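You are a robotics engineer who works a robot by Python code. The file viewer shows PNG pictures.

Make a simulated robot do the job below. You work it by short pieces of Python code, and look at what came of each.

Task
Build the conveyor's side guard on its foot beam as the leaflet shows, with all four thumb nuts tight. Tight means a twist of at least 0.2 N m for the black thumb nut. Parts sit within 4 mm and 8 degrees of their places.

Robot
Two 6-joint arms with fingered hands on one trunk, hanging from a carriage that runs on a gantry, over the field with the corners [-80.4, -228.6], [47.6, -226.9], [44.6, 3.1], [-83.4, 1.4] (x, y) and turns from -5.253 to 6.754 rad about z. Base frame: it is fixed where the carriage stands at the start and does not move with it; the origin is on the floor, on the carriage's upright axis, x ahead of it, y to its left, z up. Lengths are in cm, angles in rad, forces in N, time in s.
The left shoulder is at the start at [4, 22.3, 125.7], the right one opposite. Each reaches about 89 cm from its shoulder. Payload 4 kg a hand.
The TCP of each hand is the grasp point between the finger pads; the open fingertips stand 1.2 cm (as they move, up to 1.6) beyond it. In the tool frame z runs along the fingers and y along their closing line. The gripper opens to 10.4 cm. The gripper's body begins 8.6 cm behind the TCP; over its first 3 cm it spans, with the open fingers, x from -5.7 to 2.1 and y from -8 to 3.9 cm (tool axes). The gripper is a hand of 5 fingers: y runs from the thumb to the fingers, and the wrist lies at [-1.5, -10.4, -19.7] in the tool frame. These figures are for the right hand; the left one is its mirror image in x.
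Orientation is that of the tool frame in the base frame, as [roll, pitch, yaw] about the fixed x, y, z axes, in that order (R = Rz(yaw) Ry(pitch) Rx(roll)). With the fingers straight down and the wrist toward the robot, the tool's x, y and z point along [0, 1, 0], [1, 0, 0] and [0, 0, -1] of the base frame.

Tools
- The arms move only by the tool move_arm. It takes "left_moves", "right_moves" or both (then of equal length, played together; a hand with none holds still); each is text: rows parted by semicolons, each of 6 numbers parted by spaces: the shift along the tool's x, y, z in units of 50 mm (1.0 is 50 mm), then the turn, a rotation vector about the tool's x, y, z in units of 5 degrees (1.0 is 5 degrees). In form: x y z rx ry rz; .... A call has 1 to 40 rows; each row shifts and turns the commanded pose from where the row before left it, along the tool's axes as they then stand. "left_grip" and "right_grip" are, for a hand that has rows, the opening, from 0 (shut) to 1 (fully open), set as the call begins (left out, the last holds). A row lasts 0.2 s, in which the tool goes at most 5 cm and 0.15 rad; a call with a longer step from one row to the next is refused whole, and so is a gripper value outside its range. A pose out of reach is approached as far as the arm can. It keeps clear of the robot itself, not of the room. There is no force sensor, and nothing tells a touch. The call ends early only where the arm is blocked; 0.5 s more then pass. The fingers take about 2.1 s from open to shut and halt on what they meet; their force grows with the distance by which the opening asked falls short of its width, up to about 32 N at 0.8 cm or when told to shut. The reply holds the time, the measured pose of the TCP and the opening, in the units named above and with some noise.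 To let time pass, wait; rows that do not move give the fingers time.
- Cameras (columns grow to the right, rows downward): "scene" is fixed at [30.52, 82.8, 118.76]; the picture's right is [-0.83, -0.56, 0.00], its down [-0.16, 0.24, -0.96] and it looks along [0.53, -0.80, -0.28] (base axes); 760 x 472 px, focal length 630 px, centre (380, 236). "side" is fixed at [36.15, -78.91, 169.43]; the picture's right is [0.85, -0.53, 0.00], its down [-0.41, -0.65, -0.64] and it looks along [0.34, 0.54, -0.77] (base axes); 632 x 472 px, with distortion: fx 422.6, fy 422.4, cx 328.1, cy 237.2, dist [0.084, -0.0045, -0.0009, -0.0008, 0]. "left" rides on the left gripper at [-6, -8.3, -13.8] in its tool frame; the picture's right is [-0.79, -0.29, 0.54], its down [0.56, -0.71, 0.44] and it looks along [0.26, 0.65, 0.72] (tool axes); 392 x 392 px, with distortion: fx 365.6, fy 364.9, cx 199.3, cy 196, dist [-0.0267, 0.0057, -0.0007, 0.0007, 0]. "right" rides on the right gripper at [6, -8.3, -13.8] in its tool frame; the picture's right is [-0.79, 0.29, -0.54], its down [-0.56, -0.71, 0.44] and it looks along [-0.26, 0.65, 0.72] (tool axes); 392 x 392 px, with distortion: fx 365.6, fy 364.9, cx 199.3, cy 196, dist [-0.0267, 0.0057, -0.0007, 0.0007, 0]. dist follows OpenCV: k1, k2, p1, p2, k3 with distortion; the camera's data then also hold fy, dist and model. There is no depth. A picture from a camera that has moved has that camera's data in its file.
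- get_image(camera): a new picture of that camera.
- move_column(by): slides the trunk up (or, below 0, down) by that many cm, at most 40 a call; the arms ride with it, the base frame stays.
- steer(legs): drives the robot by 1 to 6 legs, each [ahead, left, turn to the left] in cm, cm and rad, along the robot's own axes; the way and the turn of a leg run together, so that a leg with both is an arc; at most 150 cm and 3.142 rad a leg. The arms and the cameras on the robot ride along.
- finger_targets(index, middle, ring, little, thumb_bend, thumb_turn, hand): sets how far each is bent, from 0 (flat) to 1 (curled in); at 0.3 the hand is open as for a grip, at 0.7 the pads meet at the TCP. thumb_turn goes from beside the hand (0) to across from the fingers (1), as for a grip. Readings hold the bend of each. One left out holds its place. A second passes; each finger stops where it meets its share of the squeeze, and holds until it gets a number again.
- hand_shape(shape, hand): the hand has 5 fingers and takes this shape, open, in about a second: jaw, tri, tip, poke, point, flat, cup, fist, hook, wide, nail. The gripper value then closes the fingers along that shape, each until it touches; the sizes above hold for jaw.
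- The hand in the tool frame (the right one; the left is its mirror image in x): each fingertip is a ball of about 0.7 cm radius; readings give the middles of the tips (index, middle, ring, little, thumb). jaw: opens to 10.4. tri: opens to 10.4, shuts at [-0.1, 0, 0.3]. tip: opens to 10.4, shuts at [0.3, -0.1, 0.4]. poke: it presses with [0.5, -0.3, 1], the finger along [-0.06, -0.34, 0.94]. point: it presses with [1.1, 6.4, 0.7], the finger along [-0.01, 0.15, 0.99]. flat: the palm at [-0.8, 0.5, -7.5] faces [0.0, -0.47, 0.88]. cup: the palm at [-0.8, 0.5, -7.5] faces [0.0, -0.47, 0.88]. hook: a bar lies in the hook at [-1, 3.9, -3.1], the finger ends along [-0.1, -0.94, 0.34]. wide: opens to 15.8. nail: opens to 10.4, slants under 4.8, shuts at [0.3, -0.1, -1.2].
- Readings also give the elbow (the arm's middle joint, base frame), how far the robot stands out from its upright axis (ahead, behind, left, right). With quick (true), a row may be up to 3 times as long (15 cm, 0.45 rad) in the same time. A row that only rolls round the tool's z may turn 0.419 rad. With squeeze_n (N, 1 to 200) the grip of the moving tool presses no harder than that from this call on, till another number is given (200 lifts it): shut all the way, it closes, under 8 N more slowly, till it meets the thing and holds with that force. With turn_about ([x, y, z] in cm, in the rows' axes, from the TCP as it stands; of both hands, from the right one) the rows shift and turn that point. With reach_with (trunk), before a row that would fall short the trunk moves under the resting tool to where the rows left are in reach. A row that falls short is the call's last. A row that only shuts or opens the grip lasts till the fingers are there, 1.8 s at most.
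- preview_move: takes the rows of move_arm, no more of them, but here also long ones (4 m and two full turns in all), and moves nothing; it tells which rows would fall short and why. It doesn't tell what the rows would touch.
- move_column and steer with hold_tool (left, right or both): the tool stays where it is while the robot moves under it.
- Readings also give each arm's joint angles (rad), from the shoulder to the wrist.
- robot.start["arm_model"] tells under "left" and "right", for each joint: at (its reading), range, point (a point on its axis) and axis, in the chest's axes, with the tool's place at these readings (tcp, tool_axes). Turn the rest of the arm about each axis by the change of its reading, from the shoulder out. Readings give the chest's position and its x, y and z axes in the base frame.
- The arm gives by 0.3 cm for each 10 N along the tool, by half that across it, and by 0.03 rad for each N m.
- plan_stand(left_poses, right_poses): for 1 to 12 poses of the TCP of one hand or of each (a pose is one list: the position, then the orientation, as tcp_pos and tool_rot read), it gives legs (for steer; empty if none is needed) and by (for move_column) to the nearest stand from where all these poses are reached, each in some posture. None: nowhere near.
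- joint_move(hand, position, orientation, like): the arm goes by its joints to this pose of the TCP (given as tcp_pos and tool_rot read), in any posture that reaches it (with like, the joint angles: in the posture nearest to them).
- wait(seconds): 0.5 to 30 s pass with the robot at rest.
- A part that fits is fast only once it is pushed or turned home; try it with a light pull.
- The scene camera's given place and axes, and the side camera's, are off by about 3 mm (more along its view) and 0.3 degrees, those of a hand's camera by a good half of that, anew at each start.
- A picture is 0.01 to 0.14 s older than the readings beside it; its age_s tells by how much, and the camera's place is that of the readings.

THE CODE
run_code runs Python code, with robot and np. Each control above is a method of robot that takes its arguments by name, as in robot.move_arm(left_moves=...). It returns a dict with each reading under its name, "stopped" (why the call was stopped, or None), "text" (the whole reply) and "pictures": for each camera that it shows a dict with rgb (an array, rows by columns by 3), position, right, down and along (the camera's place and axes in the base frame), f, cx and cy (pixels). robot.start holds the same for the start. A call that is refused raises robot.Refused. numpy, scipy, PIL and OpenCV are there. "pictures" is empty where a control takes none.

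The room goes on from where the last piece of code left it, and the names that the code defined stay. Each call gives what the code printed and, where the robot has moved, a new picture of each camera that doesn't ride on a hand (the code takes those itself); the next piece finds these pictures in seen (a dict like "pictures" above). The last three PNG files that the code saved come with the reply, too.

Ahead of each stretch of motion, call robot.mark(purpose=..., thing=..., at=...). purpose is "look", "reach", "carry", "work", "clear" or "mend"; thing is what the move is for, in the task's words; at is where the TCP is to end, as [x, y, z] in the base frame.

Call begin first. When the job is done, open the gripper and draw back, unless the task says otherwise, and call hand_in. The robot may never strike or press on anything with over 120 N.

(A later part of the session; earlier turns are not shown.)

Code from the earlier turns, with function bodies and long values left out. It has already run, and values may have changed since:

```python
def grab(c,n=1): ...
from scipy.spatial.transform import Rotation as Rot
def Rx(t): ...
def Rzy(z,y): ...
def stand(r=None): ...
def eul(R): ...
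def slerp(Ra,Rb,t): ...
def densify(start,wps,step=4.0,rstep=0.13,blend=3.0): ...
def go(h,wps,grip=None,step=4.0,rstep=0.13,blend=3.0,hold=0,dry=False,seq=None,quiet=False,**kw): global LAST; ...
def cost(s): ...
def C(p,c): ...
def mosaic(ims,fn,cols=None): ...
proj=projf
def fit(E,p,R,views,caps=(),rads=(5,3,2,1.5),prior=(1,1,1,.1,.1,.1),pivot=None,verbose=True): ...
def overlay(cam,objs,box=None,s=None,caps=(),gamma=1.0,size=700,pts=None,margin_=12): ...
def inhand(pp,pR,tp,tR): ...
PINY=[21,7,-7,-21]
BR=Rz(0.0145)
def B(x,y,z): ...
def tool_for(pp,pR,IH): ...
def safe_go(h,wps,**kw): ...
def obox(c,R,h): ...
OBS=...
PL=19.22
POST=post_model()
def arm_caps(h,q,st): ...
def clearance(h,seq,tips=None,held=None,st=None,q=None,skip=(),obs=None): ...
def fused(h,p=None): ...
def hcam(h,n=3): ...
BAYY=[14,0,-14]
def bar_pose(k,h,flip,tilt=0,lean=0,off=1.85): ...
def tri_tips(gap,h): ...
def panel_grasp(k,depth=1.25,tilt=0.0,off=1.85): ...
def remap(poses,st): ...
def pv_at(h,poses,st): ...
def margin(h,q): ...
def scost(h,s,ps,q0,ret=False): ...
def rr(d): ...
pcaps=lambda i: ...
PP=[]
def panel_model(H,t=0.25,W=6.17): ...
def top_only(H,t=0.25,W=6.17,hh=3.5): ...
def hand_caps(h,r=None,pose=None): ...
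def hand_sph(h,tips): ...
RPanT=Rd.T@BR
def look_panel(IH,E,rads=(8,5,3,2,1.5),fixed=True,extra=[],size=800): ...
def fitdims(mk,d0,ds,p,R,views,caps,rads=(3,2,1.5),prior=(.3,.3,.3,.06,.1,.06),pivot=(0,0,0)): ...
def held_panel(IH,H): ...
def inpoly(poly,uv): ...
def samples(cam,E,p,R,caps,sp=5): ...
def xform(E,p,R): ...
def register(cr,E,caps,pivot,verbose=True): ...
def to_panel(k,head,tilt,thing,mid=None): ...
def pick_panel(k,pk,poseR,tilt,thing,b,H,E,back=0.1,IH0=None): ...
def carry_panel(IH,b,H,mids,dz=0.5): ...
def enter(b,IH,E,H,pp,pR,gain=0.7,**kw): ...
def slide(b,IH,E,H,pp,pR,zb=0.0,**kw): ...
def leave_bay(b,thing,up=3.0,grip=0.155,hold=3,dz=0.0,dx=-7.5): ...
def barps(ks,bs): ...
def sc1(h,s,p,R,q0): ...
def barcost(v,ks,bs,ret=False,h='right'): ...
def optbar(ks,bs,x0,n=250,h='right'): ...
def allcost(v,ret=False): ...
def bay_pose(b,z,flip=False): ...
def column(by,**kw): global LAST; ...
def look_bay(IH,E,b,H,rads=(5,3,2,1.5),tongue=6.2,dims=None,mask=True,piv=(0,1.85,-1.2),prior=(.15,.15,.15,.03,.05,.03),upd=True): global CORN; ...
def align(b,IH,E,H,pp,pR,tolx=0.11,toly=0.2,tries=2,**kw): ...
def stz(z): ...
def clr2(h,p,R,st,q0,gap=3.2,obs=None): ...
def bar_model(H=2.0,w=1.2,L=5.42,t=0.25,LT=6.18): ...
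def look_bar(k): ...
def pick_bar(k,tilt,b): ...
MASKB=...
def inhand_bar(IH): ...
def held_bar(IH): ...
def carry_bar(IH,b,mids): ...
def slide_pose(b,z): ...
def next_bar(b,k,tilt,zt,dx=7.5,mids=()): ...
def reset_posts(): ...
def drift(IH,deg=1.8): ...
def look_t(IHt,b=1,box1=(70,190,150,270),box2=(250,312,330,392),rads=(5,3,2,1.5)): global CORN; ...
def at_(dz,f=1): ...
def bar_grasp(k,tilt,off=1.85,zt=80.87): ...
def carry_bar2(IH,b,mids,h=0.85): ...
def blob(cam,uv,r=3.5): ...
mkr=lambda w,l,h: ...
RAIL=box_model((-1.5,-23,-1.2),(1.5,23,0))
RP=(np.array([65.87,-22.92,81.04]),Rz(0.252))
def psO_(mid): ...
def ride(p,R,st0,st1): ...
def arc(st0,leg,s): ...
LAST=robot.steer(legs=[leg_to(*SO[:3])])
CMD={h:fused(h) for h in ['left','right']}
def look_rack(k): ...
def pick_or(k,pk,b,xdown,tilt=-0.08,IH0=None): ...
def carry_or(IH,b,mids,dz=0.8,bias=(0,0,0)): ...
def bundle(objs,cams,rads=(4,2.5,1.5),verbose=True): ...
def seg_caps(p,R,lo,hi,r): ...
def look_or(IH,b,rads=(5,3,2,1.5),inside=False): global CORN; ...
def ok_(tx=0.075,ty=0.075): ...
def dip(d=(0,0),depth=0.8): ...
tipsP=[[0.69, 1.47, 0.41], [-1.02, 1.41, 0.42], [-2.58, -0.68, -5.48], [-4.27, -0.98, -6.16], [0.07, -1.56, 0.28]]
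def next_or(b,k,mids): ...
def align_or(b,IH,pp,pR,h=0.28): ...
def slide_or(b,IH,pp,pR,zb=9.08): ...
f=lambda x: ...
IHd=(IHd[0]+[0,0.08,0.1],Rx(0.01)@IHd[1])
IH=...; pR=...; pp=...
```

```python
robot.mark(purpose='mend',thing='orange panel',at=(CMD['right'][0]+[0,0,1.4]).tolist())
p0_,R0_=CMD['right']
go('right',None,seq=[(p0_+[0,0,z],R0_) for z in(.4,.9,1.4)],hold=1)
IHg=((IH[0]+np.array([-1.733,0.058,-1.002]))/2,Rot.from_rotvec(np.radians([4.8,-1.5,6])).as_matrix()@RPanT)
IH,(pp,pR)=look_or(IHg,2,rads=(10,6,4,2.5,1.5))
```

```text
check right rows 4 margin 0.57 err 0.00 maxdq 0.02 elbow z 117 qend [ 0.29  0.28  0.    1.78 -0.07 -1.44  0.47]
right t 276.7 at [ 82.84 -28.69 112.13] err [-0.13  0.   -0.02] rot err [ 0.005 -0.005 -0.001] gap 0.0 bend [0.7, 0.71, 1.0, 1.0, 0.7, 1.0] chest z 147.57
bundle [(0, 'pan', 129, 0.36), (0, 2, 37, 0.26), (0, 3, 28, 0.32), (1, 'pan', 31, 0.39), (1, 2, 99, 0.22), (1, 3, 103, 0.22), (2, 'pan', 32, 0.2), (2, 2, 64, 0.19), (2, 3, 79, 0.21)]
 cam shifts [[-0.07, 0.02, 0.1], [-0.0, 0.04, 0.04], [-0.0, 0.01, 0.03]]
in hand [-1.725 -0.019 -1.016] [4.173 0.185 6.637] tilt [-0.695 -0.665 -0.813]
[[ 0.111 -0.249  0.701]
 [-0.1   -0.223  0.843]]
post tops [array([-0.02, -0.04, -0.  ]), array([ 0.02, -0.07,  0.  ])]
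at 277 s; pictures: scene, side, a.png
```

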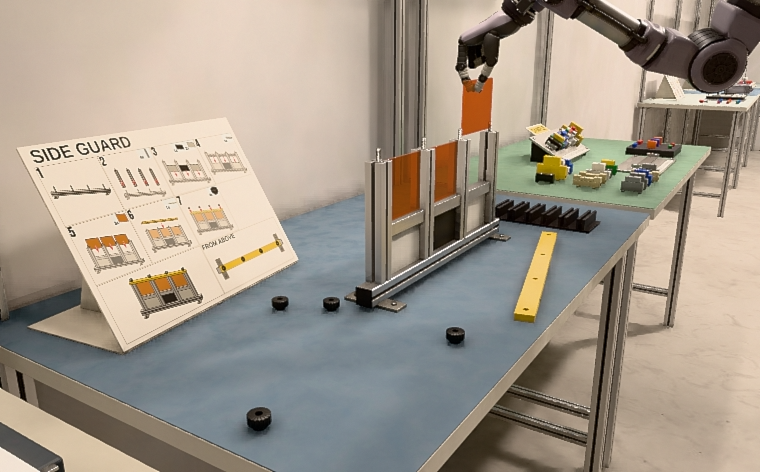

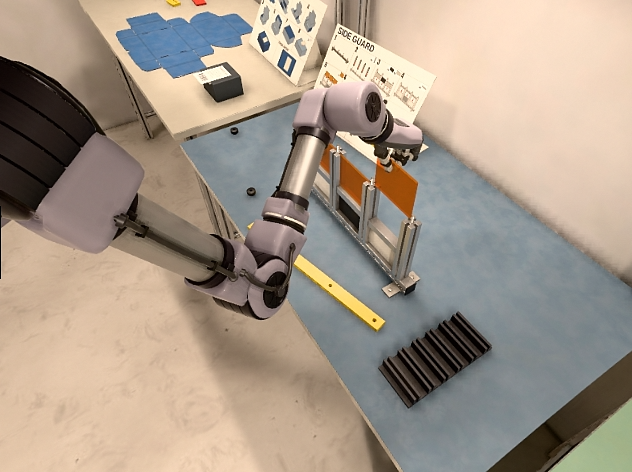

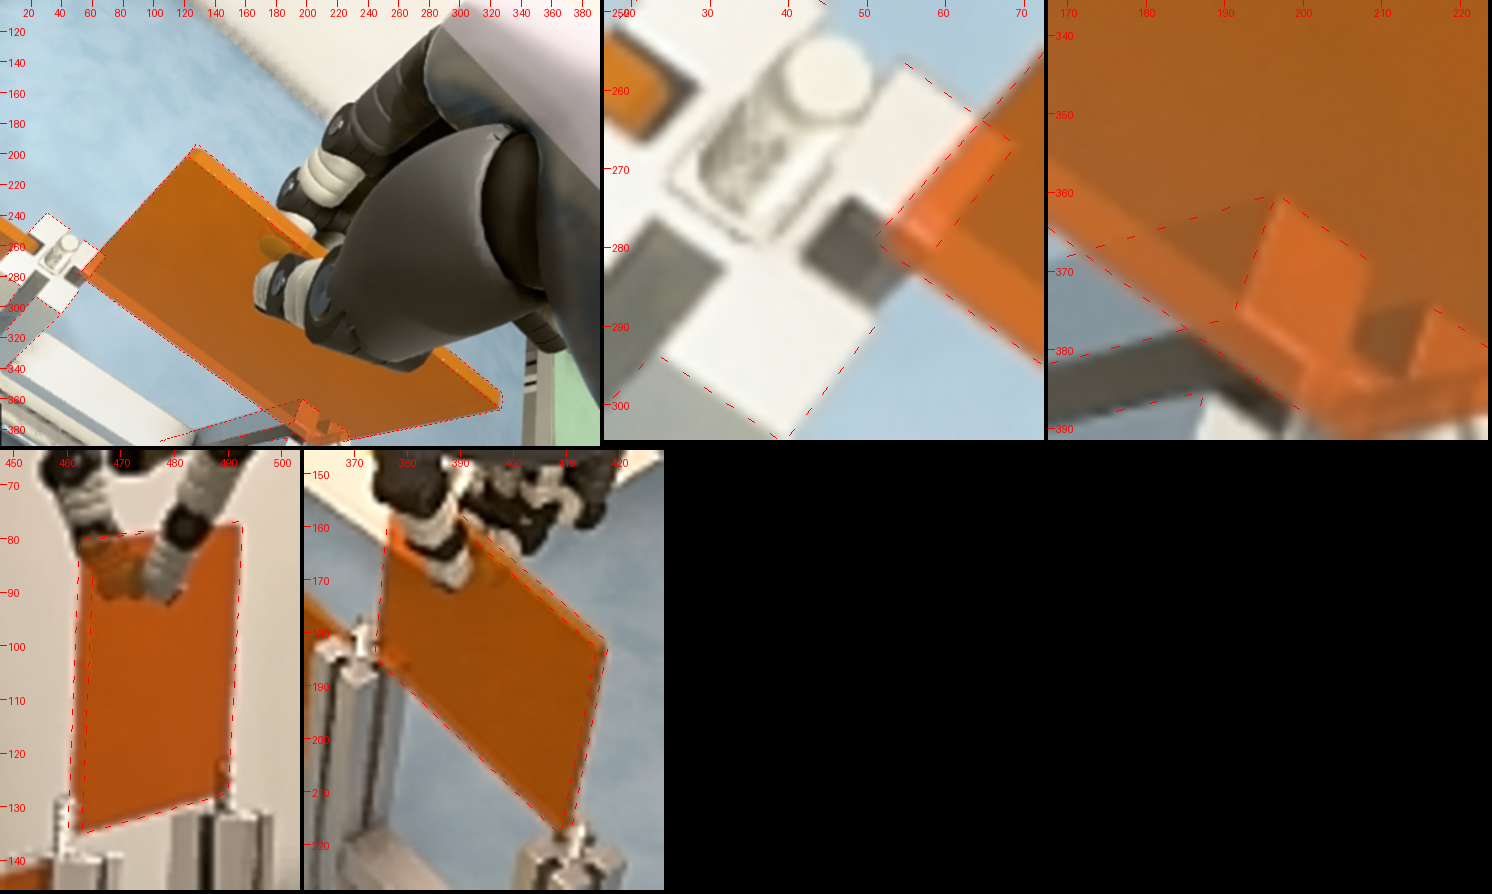

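```python
robot.mark(purpose='carry',thing='orange panel',at=B(0,BAYY[2]+1.75,18.1).tolist())
IH,(pp,pR)=align_or(2,IH,pp,pR,h=0.45)
```

```text
check right rows 3 margin 0.57 err 0.00 maxdq 0.03 elbow z 117 qend [ 0.29  0.29  0.    1.77 -0.04 -1.44  0.46]
right t 277.5 at [ 82.97 -28.67 111.83] err [-0.06 -0.1  -0.03] rot err [ 0.003 -0.003 -0.002] gap 0.0 bend [0.7, 0.71, 1.0, 1.0, 0.7, 1.0] chest z 147.57
bundle [(0, 'pan', 129, 0.35), (0, 2, 36, 0.23), (0, 3, 27, 0.19), (1, 'pan', 28, 0.4), (1, 2, 100, 0.24), (1, 3, 103, 0.22), (2, 'pan', 33, 0.31), (2, 2, 65, 0.21), (2, 3, 79, 0.18)]
 cam shifts [[-0.04, 0.1, 0.08], [0.0, 0.03, 0.04], [-0.0, 0.0, 0.01]]
in hand [-1.725 -0.025 -1.021] [4.129 0.203 6.614] tilt [-0.208  0.075 -0.056]
[[ 0.048 -0.044  0.38 ]
 [ 0.    -0.005  0.42 ]]
post tops [array([-0.02, -0.03, -0.  ]), array([ 0.02, -0.07,  0.  ])]
at 278 s; pictures: scene, side, a.png
```

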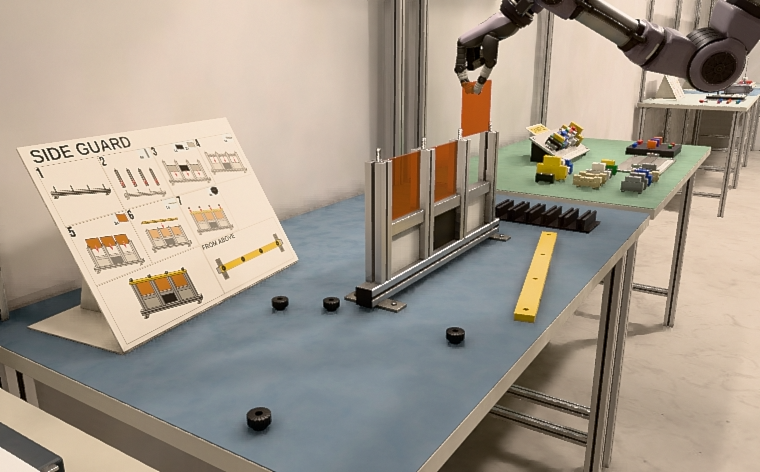

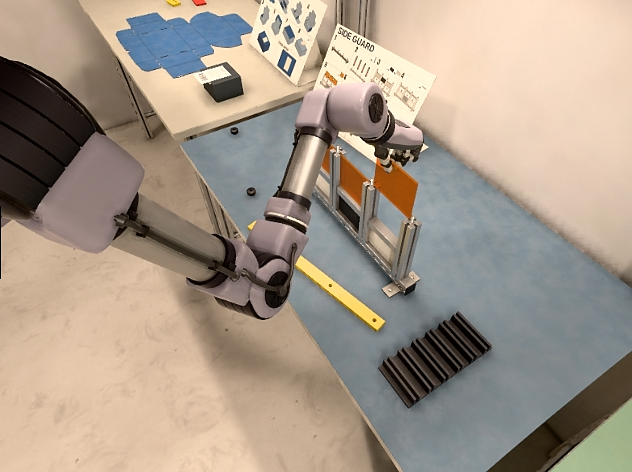

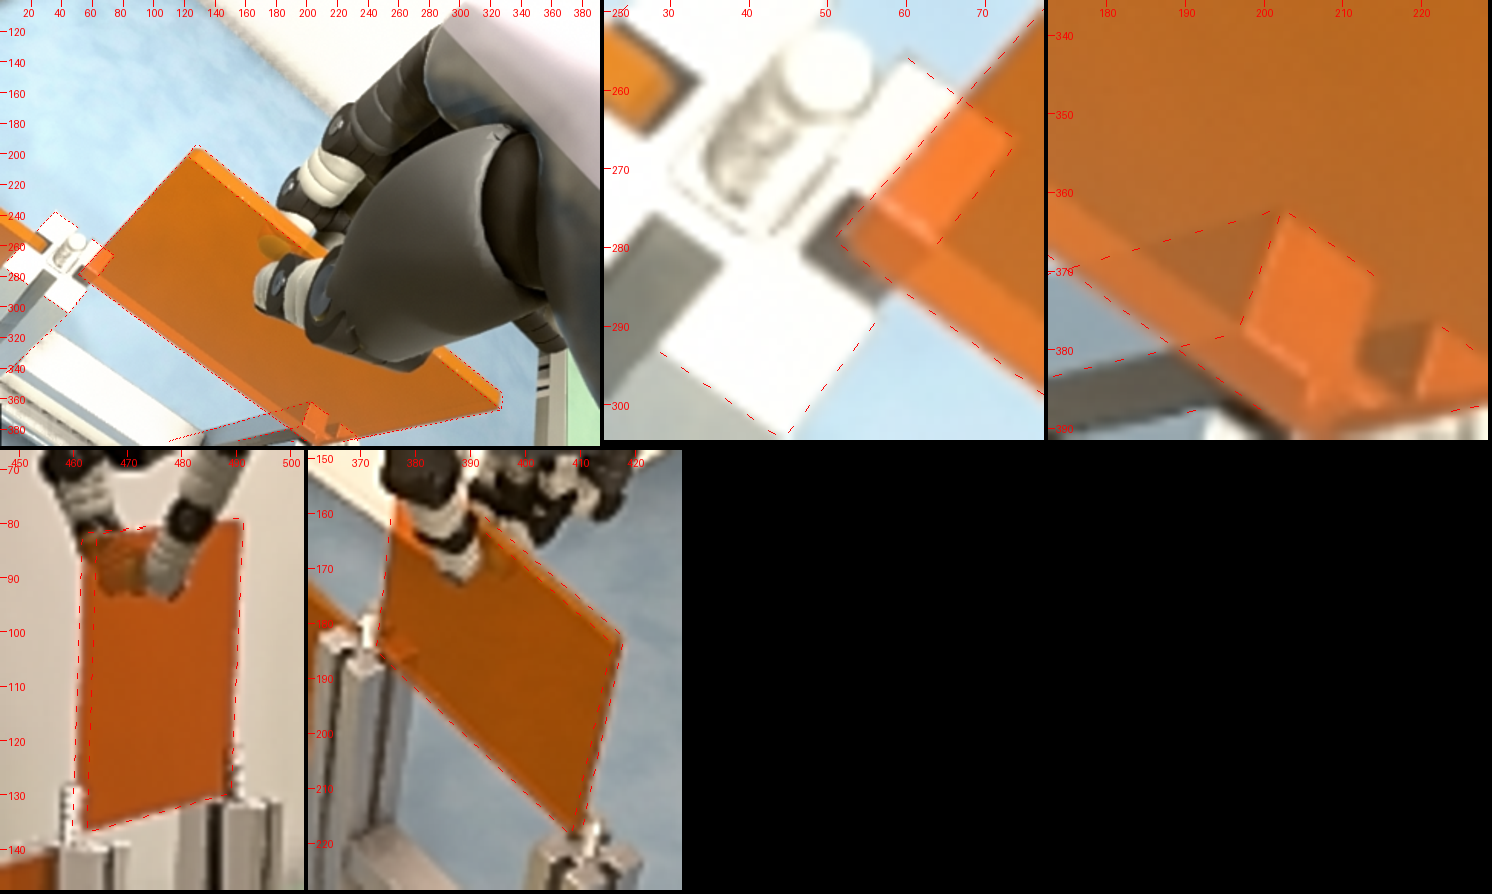

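```python
p0_,R0_=CMD['right']
go('right',None,seq=[(p0_+[-0.02,0.07,-z],R0_) for z in(.03,.2,.4,.7)])
IH,(pp,pR)=look_or(IH,2,rads=(6,4,2.5,1.5))
if CORN[:,2].max()<-0.15 and abs(CORN[0,2]-CORN[1,2])<0.2:
    CORN[:,2]-=0.2;IH,(pp,pR)=slide_or(2,IH,pp,pR)
```

```text
check right rows 4 margin 0.57 err 0.00 maxdq 0.01 elbow z 117 qend [ 0.29  0.29  0.    1.76 -0.04 -1.42  0.46]
right t 278.7 at [ 82.91 -28.68 111.07] err [-0.1  -0.18 -0.08] rot err [ 0.003 -0.005 -0.003] gap 0.0 bend [0.7, 0.71, 1.0, 1.0, 0.7, 1.0] chest z 147.57
bundle [(0, 'pan', 128, 0.39), (0, 2, 50, 0.3), (0, 3, 24, 0.41), (1, 'pan', 31, 0.47), (1, 2, 99, 0.23), (1, 3, 103, 0.25), (2, 'pan', 32, 0.25), (2, 2, 64, 0.2), (2, 3, 80, 0.21)]
 cam shifts [[-0.03, 0.09, 0.15], [-0.0, 0.03, 0.04], [0.0, 0.01, 0.01]]
in hand [-1.726 -0.021 -1.015] [4.127 0.2   6.649] tilt [-0.228 -0.048 -0.053]
[[ 0.088  0.017 -0.307]
 [ 0.049  0.047 -0.261]]
post tops [array([-0.02, -0.04, -0.  ]), array([ 0.01, -0.07,  0.  ])]
0.6419261915027071 (1.9, 'P2', 4)
check right rows 8 margin 0.62 err 0.00 maxdq 0.05 elbow z 116 qend [ 0.21  0.24  0.    1.55 -0.1  -1.12  0.5 ]
right t 280.6 at [ 82.91 -28.66 101.34] err [-0.03 -0.08  0.04] rot err [ 0.    -0.007 -0.004] gap 0.0 bend [0.7, 0.71, 1.0, 1.0, 0.7, 1.0] chest z 147.58
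bundle [(0, 'pan', 80, 0.3), (0, 2, 135, 0.25), (0, 3, 69, 0.1), (1, 'pan', 9, 0.69), (1, 2, 103, 0.24), (1, 3, 93, 0.25), (2, 'pan', 17, 0.34), (2, 2, 44, 0.18), (2, 3, 79, 0.17)]
 cam shifts [[-0.04, -0.03, -0.06], [0.01, 0.02, -0.02], [0.0, 0.03, -0.0]]
in hand [-1.718  0.002 -1.013] [9.635 2.225 5.18 ] tilt [1.387 5.562 1.248]
[[ -1.039   0.225  -9.973]
 [ -0.802   0.2   -10.283]]
post tops [array([ 0.  , -0.05,  0.  ]), array([ 0.02, -0.02, -0.  ])]
top edge [np.float64(19.2), np.float64(18.89)]
at 281 s; pictures: scene, side, a.png
```

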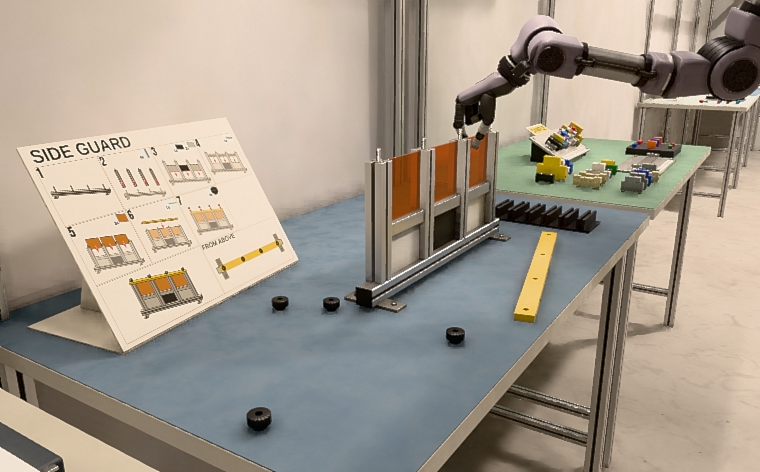

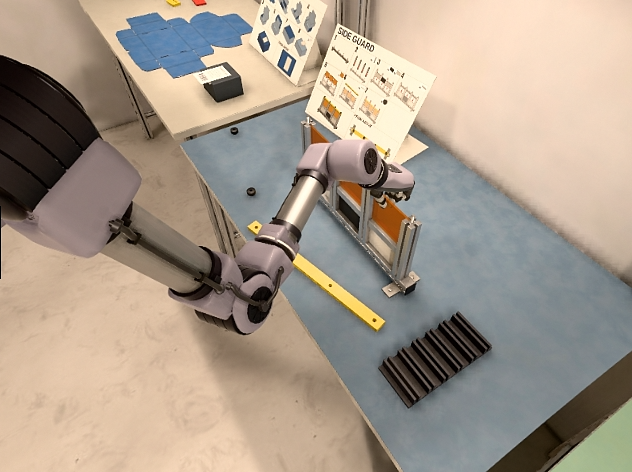

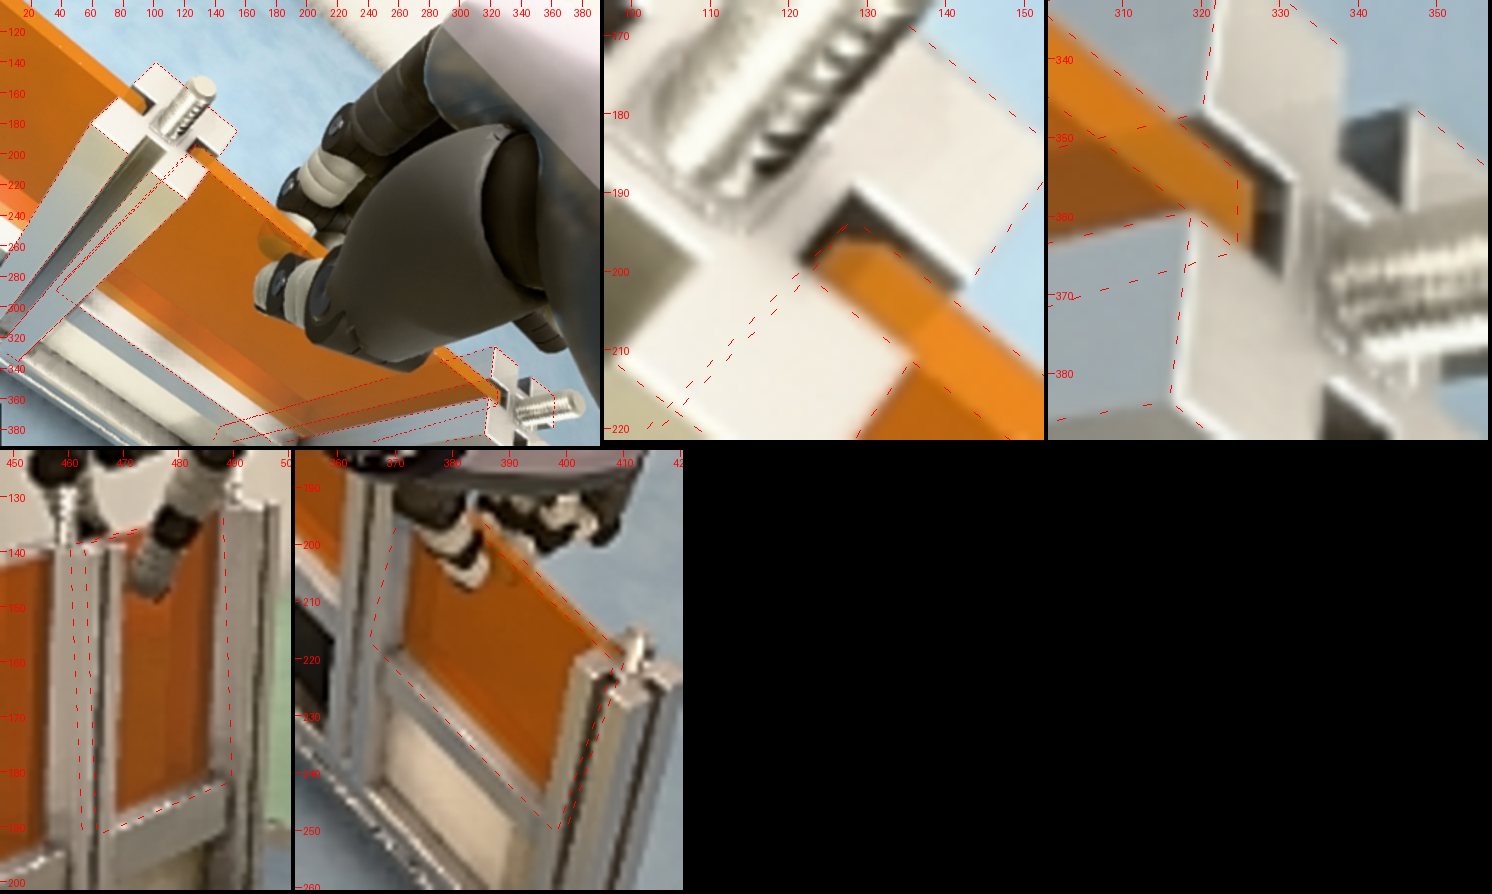

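```python
OBS['up2']=obox(B(0,BAYY[2],14.1),BR,(.27,6.2,5))
pc,Rc=CMD['right']
Rg=RP[1]@Rzy([0,0,-1],[1,0,0])@Rx(-0.015);pg=np.r_[RP[0][:2],81.3]+RP[1]@np.array([0,0.05,0])
tipsR=[[0.9, 2.9, 0.42], [-0.97, 2.9, 0.37], [-2.66, -0.67, -5.64], [-4.16, -0.98, -6.18], [-0.04, -3.0, 0.24]]
wps=[(pc+[0,0,2.7],Rc,1.5),(np.array([77,-27.5,105.5]),slerp(Rc,Rg,.15)),(np.array([69.5,-25,97]),slerp(Rc,Rg,.6)),(pg+[0,0,7],Rg),(pg+[0,0,3],Rg,2.2)]
seq=densify(CMD['right'],wps,blend=2.5)
w,dq,cl,q=clearance('right',seq[:3],tips=tipsP);print(w,dq,cl)
w,dq,cl,q=clearance('right',seq[3:],tips=tipsR,q=q);print(w,dq,cl)
if w>0.05 and min(cl)[0]>0.9:
    robot.mark(purpose='clear',thing='orange panel',at=(pc+[0,0,2.7]).tolist())
    go('right',[(pc+[0,0,1e-3],Rc)],grip=0.155,hold=2)
    robot.mark(purpose='reach',thing='top rail',at=pg.tolist())
    safe_go('right',None,seq=seq,grip=0.42)
    cr,poseR=hcam('right',3);caps=hand_caps('right',pose=poseR);cr['mask']=MASKB;cr['own']=caps
    p,R=fit(RAIL,*RP,[cr],caps,rads=(5,3,2,1.5),prior=(.3,.1,.04,.003,.003,.02));print(p,eul(R),'tool',poseR[0]-CMD['right'][0],LAST['right_fingertips'])
    overlay(cr,[(RAIL,p,R)],box=(0,0,392,392),size=1000,caps=caps,pts=[p+R@np.array([0,y,0]) for y in(7,-7)]).save('a.png')
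```

```text
0.6070143078073962 0.12109163993888128 [(0.22, 'up2', 0), (0.48, 'up2', 1), (2.34, 'up2', 2)]
0.25680814427013515 0.10411466818432025 [(2.36, 'P2', 0), (3.38, 'P2', 1), (5.37, 'P2', 2), (7.29, 'P2', 3), (8.71, 'P2', 4), (6.59, 'rail', 5), (4.29, 'rail', 6), (2.33, 'rail', 7)]
check right rows 3 margin 0.64 err 0.00 maxdq 0.01 elbow z 116 qend [ 0.21  0.24  0.    1.55 -0.1  -1.12  0.5 ]
right t 282.4 at [ 82.87 -28.79 101.27] err [-0.08 -0.2  -0.03] rot err [-0.001 -0.005 -0.003] gap 1.85 bend [0.64, 0.64, 0.95, 0.96, 0.63, 1.0] chest z 147.57
check right rows 11 margin 0.26 err 0.00 maxdq 0.12 elbow z 113 qend [-0.08 -0.07  0.    1.37 -0.42 -0.7   0.56]
right t 285.0 at [ 65.91 -22.93  84.09] err [ 0.05 -0.06 -0.21] rot err [-0.001 -0.    -0.003] gap 4.37 bend [0.53, 0.53, 0.95, 0.96, 0.55, 1.0] chest z 147.58
fit n [49] rms px [0.2] dx [ 0.03   0.001  0.051  0.001 -0.002  0.002] sd [0.033 0.1   0.041 0.003 0.004 0.002]
[ 65.9   -22.919  81.091] [ 0.    -0.002  0.254] tool [ 0.1   -0.066 -0.137] [[0.8, 2.92, 0.38], [-1.03, 2.91, 0.37], [-2.61, -0.66, -5.56], [-4.16, -1.03, -6.18], [0.02, -3.02, 0.27]]
at 285 s; pictures: scene, side, a.png
```

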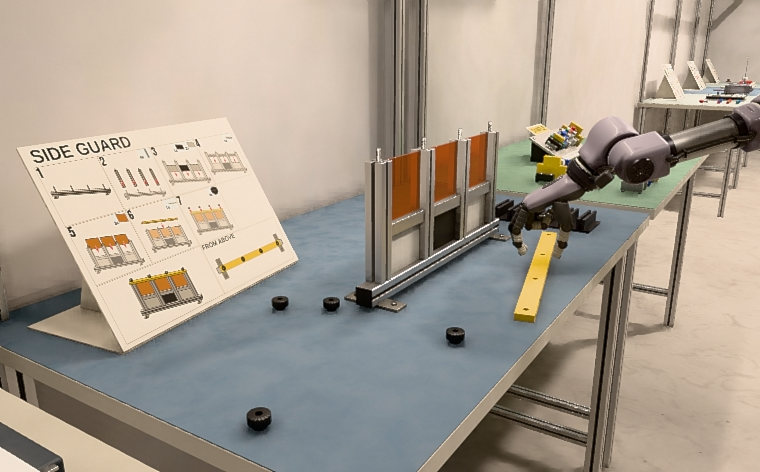

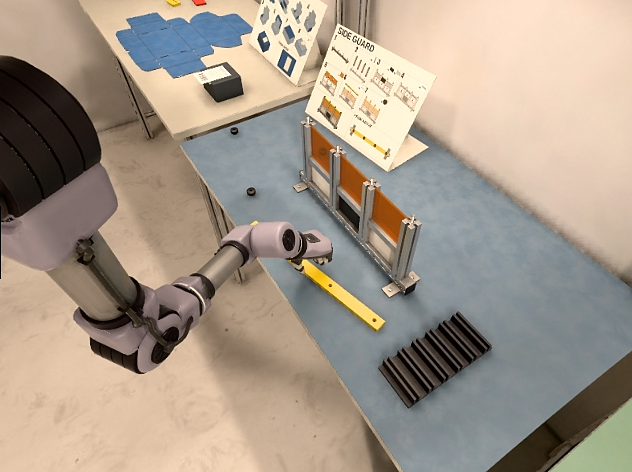

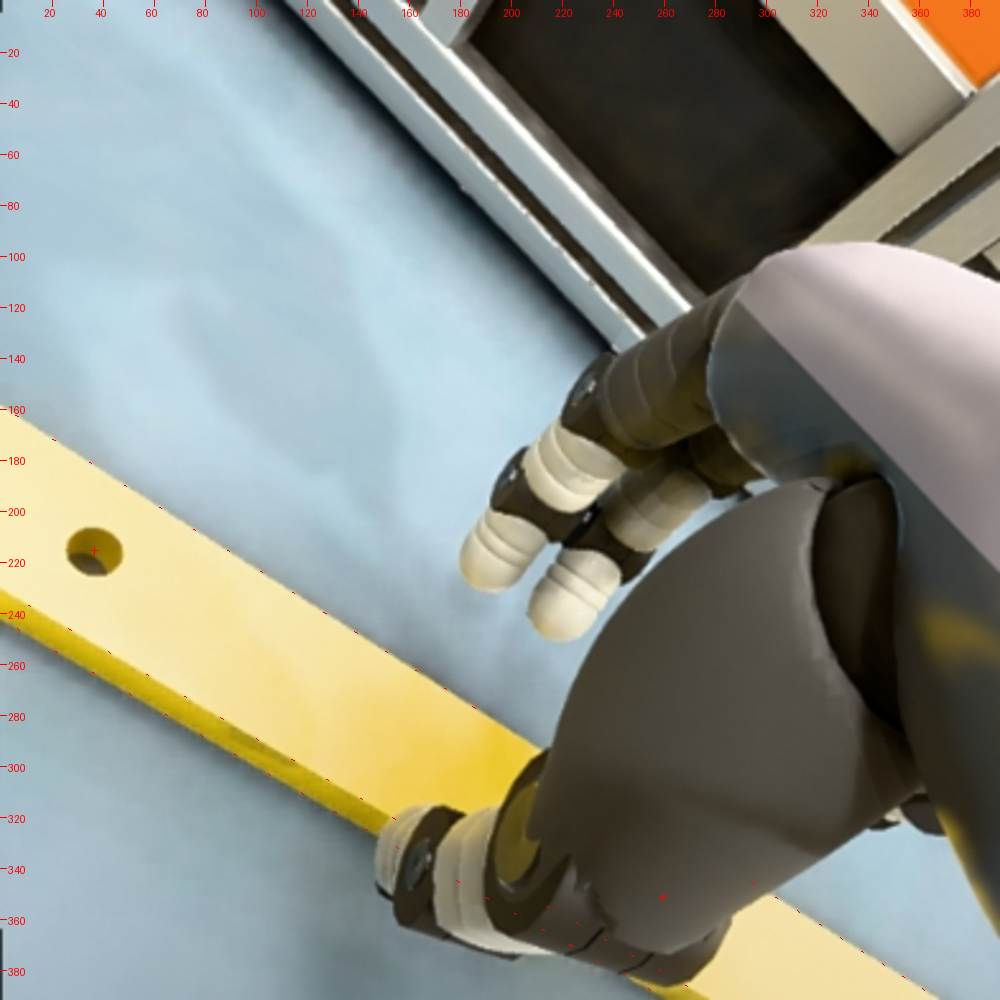

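```python
ea=proj(cr,[p+R@np.array([0.45*np.cos(a),7+0.45*np.sin(a),0]) for a in np.linspace(0,6.28,24)]);print('0.9 cm hole would span',ea.min(0),ea.max(0))
pg2=pg+[-0.07,0.03,0.08]
go('right',[(pg2+[0,0,1.0],Rg,1.1),(pg2,Rg,0.6)],blend=0.01)
go('right',None,grip=0.0,hold=4,squeeze_n=17);print(LAST['right_fingertips'])
OBS.pop('rail')
robot.mark(purpose='carry',thing='top rail',at=B(0,0,PL+1.5).tolist())
go('right',[(pg2+[0,0,0.3],Rg,0.3),(pg2+[0,0,2],Rg,0.6)],blend=0.01,hold=1);print(LAST['right_fingertips'])
MASKR=np.array([[290,90],[272,138],[232,150],[214,160],[200,186],[182,200],[176,228],[205,245],[212,262],[205,280],[165,290],[148,305],[146,335],[160,352],[200,366],[265,380],[292,358],[333,320],[353,336],[372,332],[392,372],[400,372],[400,90]],float)
def rail_view(p0,R0,rads=(8,5,3,1.5),prior=(.2,.15,.2,.04,.04,.04),fn='a.png'):
    cr,(tp,tR)=hcam('right',3);caps=hand_caps('right',pose=(tp,tR));cr['mask']=MASKR;cr['own']=caps
    sc=C(grab('scene',6),'scene');sd=C(grab('side',6),'side')
    acap=[(a,b,r+1) for a,b,r in arm_caps('right',np.array(LAST['right_joint angles']),stand())]
    p,R=fit(RAIL,p0,R0,[cr,sc,sd],caps+acap,rads=rads,prior=prior)
    IH=inhand(p,R,tp,tR);print('rail',p,np.degrees(eul(R)),'in hand',IH[0],np.degrees(Rot.from_matrix(IH[1]@RPanT.T).as_rotvec()))
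    hp=[p+R@np.array([0,y,0]) for y in PINY]
    mosaic([overlay(cr,[(RAIL,p,R)],box=(0,100,392,392),size=750,caps=caps,pts=hp[1:3]),overlay(sc,[(RAIL,p,R)],size=560,pts=hp),overlay(sd,[(RAIL,p,R)],size=600,pts=hp)],fn,3)
    return IH,(p,R)
IH,(pp,pR)=rail_view(RP[0]+[0,0,2],RP[1])
```

```text
0.9 cm hole would span [ 26.131 206.787] [ 46.529 224.397]
check right rows 4 margin 0.27 err 0.00 maxdq 0.05 elbow z 113 qend [-0.05 -0.07  0.    1.23 -0.48 -0.59  0.64]
right t 286.3 at [ 65.95 -22.91  81.28] err [ 0.16 -0.07 -0.1 ] rot err [ 0.001 -0.003 -0.003] gap 4.37 bend [0.53, 0.53, 0.95, 0.96, 0.55, 1.0] chest z 147.58
check right rows 4 margin 0.28 err 0.00 maxdq 0.02 elbow z 113 qend [-0.05 -0.07  0.    1.23 -0.48 -0.59  0.64]
right t 288.2 at [ 65.92 -22.91  81.24] err [ 0.13 -0.07 -0.14] rot err [ 0.001 -0.002 -0.004] gap 2.53 bend [0.61, 0.62, 0.98, 0.99, 0.59, 1.0] chest z 147.57
[[0.74, 1.8, 0.38], [-0.94, 1.86, 0.35], [-2.61, -0.69, -6.07], [-4.18, -1.01, -6.6], [0.02, -2.1, 0.2]]
check right rows 5 margin 0.27 err 0.00 maxdq 0.03 elbow z 113 qend [-0.07 -0.07  0.    1.33 -0.44 -0.66  0.58]
right t 289.4 at [ 65.84 -22.88  83.32] err [ 0.05 -0.04 -0.06] rot err [ 0.002 -0.003 -0.002] gap 2.36 bend [0.62, 0.62, 1.0, 1.0, 0.59, 1.0] chest z 147.57
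[[0.74, 1.8, 0.38], [-0.96, 1.79, 0.28], [-2.75, -0.5, -6.56], [-4.32, -0.72, -7.07], [-0.11, -2.1, 0.33]]
fit n [45, 25, 50] rms px [0.22, 0.3, 0.33] dx [-0.068 -0.176  0.037 -0.011 -0.005  0.008] sd [0.029 0.088 0.04  0.003 0.006 0.002]
rail [ 65.802 -23.096  83.077] [-0.688 -0.117 14.906] in hand [-0.117 -0.104  0.095] [ 0.885 -0.628 -0.548]
at 289 s; pictures: scene, side, a.png
```

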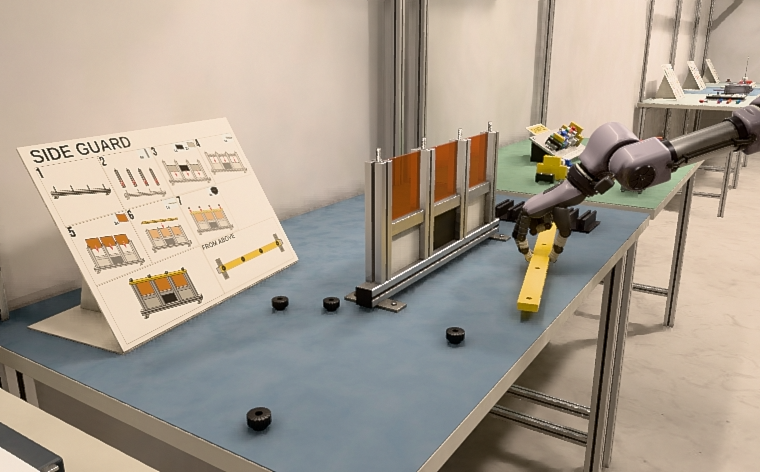

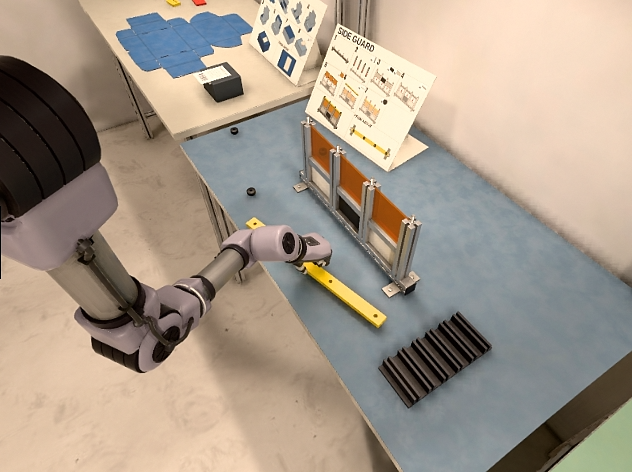

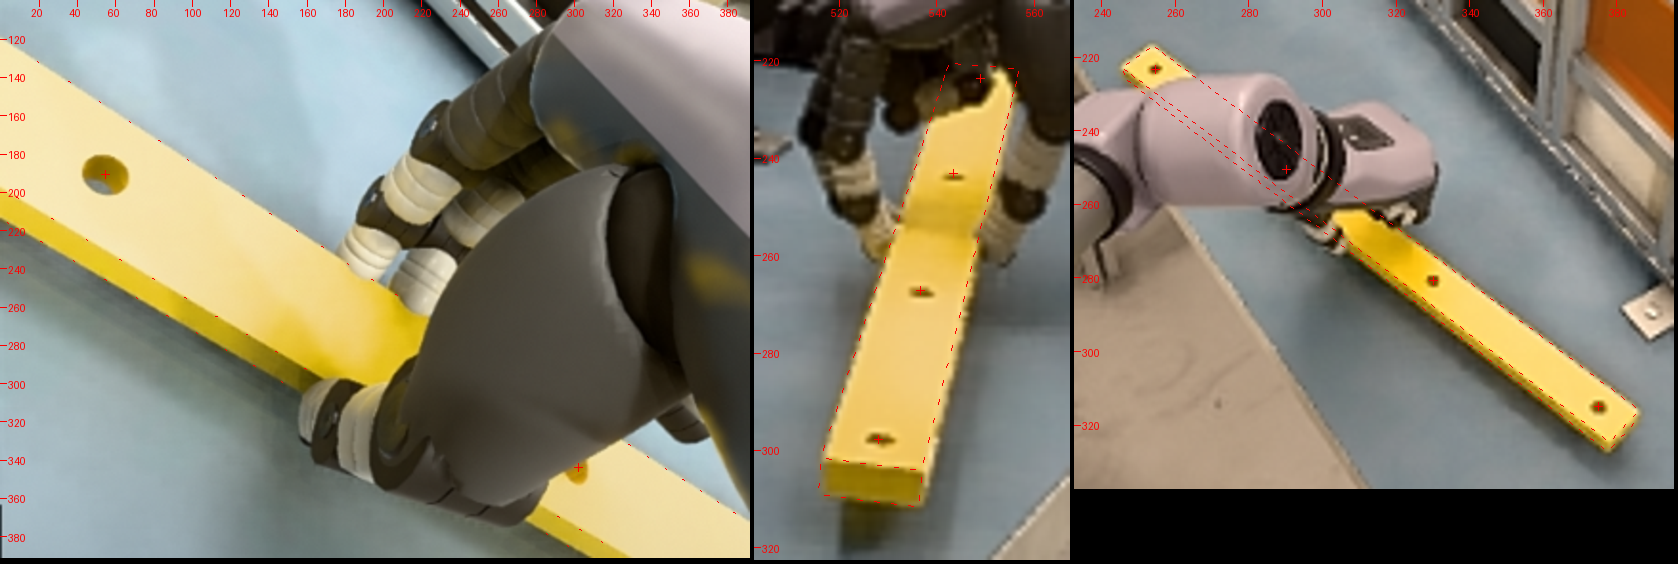

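```python
def held_rail(IH): 
    c=np.array([[x,y,-.6] for x in(-.9,0,.9) for y in np.arange(-22.4,22.5,0.8)]);return c@IH[1].T+IH[0],np.full(len(c),0.62)
def ease(seq_pts,n):
    pass
th,Rh=tool_for(B(0,-0.05,PL+2.15+0.6+1.2),BR,IH);pc,Rc=CMD['right']
wps=[(pc+[0.1,0,1],Rc,1.0),(np.array([68,-21.5,94]),slerp(Rc,Rh,.45),2.0),(np.array([68.3,-21.3,95]),slerp(Rc,Rh,.5),1.0)]
seq=densify(CMD['right'],wps,rstep=0.03,blend=2)
w,dq,cl,q=clearance('right',seq,held=held_rail(IH));print(w,dq,min(cl[2:]))
safe_go('right',None,seq=seq);print(LAST['right_fingertips'])
tp,tR=fused('right')
IH,(pp,pR)=rail_view(tp+tR@IH[0],tR@IH[1])
```

```text
0.18660819291452463 0.05853623218280002 (6.17, 'table', 2)
check right rows 8 margin 0.19 err 0.00 maxdq 0.06 elbow z 113 qend [-0.02 -0.13  0.    1.67 -0.44 -1.05  0.53]
right t 291.5 at [ 68.32 -21.44  95.  ] err [ 0.02 -0.14  0.  ] rot err [-0.001 -0.003 -0.001] gap 2.36 bend [0.62, 0.62, 1.0, 1.0, 0.59, 1.0] chest z 147.57
[[0.74, 1.8, 0.38], [-0.96, 1.79, 0.28], [-2.75, -0.5, -6.56], [-4.32, -0.72, -7.07], [-0.07, -2.07, 0.25]]
fit n [47, 43, 51] rms px [0.21, 0.33, 0.15] dx [ 0.073  0.03  -0.156  0.001 -0.017  0.   ] sd [0.018 0.06  0.036 0.003 0.005 0.001]
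rail [ 68.317 -21.575  94.698] [-0.546 -1.201  7.895] in hand [-0.098 -0.031  0.253] [-0.063 -0.696 -0.568]
at 291 s; pictures: scene, side, a.png
```

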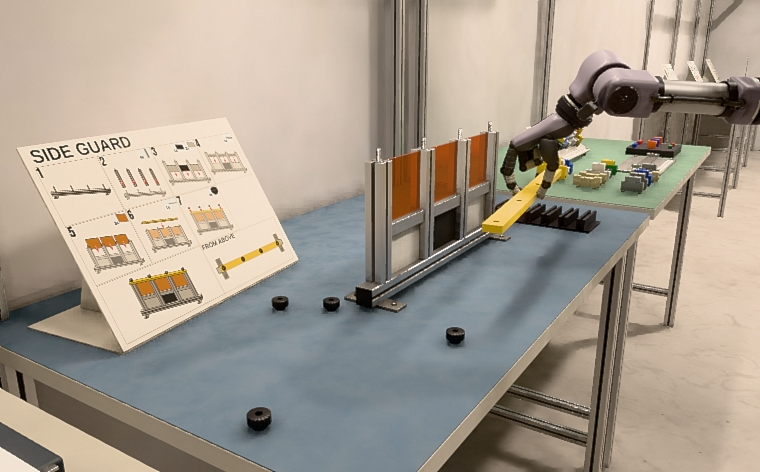

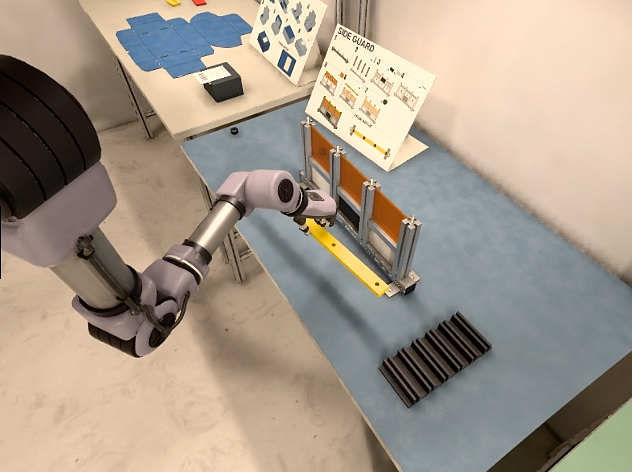

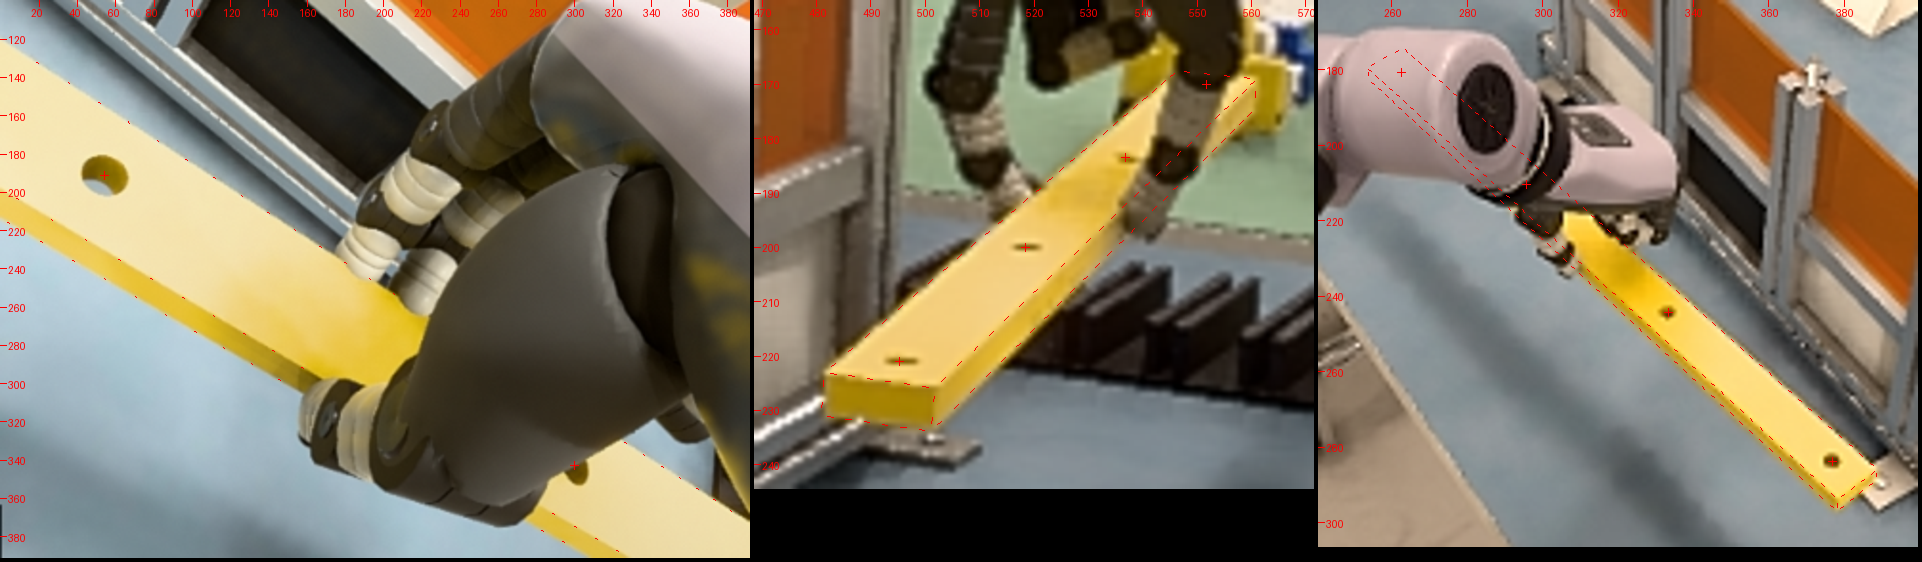

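```python
IH=(np.array([-0.1,-0.06,0.2]),Rot.from_rotvec(np.radians([0.3,-0.68,-0.56])).as_matrix()@RPanT)
STH=2.15
th,Rh=tool_for(B(0,-0.05,PL+STH+0.7+1.2),BR,IH);pc,Rc=CMD['right']
wps=[(pc+[0.3,0.2,1],slerp(Rc,Rh,.05),1.0),(np.array([73,-19,105.5]),slerp(Rc,Rh,.75),2.2),(th+[-4,0,1.2],Rh,2.2),(th+[-0.6,0,0.9],Rh,1.6),(th,Rh,0.6)]
seq=densify(CMD['right'],wps,rstep=0.03,blend=3)
w,dq,cl,q=clearance('right',seq,held=held_rail(IH));print(w,dq,cl)
if w>0.03 and min(cl)[0]>0.4:
    safe_go('right',None,seq=seq,hold=1);print(LAST['right_fingertips'])
def cyl_model(r,z0,z1,cam_dirs=None): pass
def look_rail(IH,rads=(5,3,2,1.5),fn='a.png'):
    cr,(tp,tR)=hcam('right',3);caps=hand_caps('right',pose=(tp,tR));cr['mask']=MASKR;cr['own']=caps
    sc=C(grab('scene',8),'scene');sd=C(grab('side',8),'side')
    acap=[(a,b,r+1) for a,b,r in arm_caps('right',np.array(LAST['right_joint angles']),stand())]
    pp,pR=tp+tR@IH[0],tR@IH[1];reset_posts()
    pcap=lambda ex:[(B(0,y,1.5),B(0,y,PL-1.8),1.9) for i,y in enumerate(PINY) if i!=ex]
    bcap=[(B(0,y-5,8.1),B(0,y+5,8.1),1.3) for y in BAYY]+[(B(0,-21,z),B(0,21,z),0.8) for z in(1,2.5,4,5.5)]
    rcap=seg_caps(pp,pR,(-1.5,-23,-1.2),(1.5,23,0),0.72)
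    O={'rail':dict(E=RAIL,p=pp,R=pR,prior=(.2,.2,.2,.03,.03,.03),caps=caps+acap)}
    for i in range(4): O[i]=dict(E=POST,p=PP[i][0],R=PP[i][1],prior=(.015,.015,.01,.003,.003,.015),caps=caps+acap+pcap(i)+bcap+rcap)
    pv=B(0,0,PL)
    P_,cs,dv=bundle(O,[(cr,(.15,.15,.15,.004,.004,.004),pv),(sc,(.08,.08,.08,1e-4,1e-4,1e-4),pv),(sd,(.08,.08,.08,1e-4,1e-4,1e-4),pv)],rads)
    A=Rot.from_rotvec(dv[0][3:]).as_matrix();tp,tR=pv+dv[0][:3]+A@(tp-pv),A@tR
    pp,pR=P_['rail']
    for i in range(4): PP[i]=P_[i]
    IH2=inhand(pp,pR,tp,tR);print('in hand',IH2[0],np.degrees(Rot.from_matrix(IH2[1]@RPanT.T).as_rotvec()),'tilt',np.degrees(Rot.from_matrix(BR.T@pR).as_rotvec()))
    tips=[PP[i][0]+PP[i][1][:,2]*(PL+STH) for i in range(4)]
    global HOL,CS;CS=cs;HOL=np.array([BR.T@(pp+pR@np.array([0,PINY[i],-1.2])-tips[i]) for i in range(4)]);print('hole (underside) rel stud tip\n',HOL)
    print('stud tips',[(BR.T@(tips[i]-B(0,PINY[i],PL+STH)))[:2].round(2).tolist() for i in range(4)])
    hp=[pp+pR@np.array([0,y,0]) for y in PINY]+tips
    objs=[(RAIL,pp,pR)]
    mosaic([overlay(cs[0],objs+[(POST,*PP[1]),(POST,*PP[2])],box=(0,100,392,392),size=800,caps=caps,pts=[hp[k] for k in(1,2,5,6)]),overlay(cs[2],objs,box=(290,95,435,240),size=700,pts=hp),overlay(cs[1],objs,box=(355,95,515,175),size=1500,pts=hp)],fn,2)
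    return IH2,(pp,pR)
def mosaic2(ims,fn):
    from PIL import Image
    W=max(ims[0].width+ims[1].width+4,ims[2].width);H=max(ims[0].height,ims[1].height)+4+ims[2].height
    o=Image.new('RGB',(W,H));o.paste(ims[0],(0,0));o.paste(ims[1],(ims[0].width+4,0));o.paste(ims[2],(0,H-ims[2].height));o.save(fn)
_m=mosaic
def mosaic(ims,fn,cols=None):
    if len(ims)==3 and cols==2 and ims[2].width>1200: return mosaic2(ims,fn)
    return _m(ims,fn,cols) if cols else _m(ims,fn)
IH,(pp,pR)=look_rail(IH)
```

```text
0.17047275720130367 0.06225765869381483 [(8.1, 'P2', 0), (7.46, 'P2', 1), (6.69, 'P2', 2), (6.31, 'P2', 3), (6.01, 'P2', 4), (5.92, 'P2', 5), (5.81, 'P2', 6), (4.89, 'P3', 7), (3.8, 'S3', 8), (2.77, 'S0', 9), (1.86, 'S0', 10), (1.47, 'S0', 11), (1.09, 'S0', 12), (0.63, 'S0', 13)]
check right rows 14 margin 0.17 err 0.00 maxdq 0.06 elbow z 113 qend [ 0.48 -0.03  0.    1.37 -0.38 -1.31  0.6 ]
right t 295.0 at [ 82.81 -16.51 106.86] err [-0.08 -0.23  0.1 ] rot err [ 0.001 -0.004 -0.004] gap 2.2 bend [0.61, 0.61, 1.0, 1.0, 0.6, 1.0] chest z 147.57
[[0.74, 1.8, 0.38], [-0.99, 1.82, 0.41], [-2.75, -0.5, -6.56], [-4.33, -0.79, -7.0], [-0.07, -2.07, 0.25]]
bundle [(0, 'rail', 48, 0.4), (0, 1, 21, 0.37), (0, 2, 35, 0.19), (1, 'rail', 78, 0.21), (1, 0, 170, 0.19), (1, 1, 122, 0.22), (1, 2, 107, 0.26), (1, 3, 98, 0.23), (2, 'rail', 68, 0.28), (2, 0, 48, 0.21), (2, 1, 54, 0.24), (2, 2, 52, 0.27), (2, 3, 80, 0.22)]
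 cam shifts [[-0.03, 0.07, -0.09], [0.01, 0.02, -0.04], [-0.02, 0.01, -0.09]]
in hand [-0.098 -0.044  0.272] [ 0.388  0.509 -0.141] tilt [ 1.466 -0.235 -0.538]
hole (underside) rel stud tip
 [[ 0.159 -0.101  1.17 ]
 [-0.042 -0.086  0.814]
 [-0.083 -0.112  0.457]
 [-0.269 -0.118  0.097]]
stud tips [[-0.01, -0.04], [0.06, -0.05], [-0.03, -0.02], [0.02, -0.01]]
at 295 s; pictures: scene, side, a.png
```

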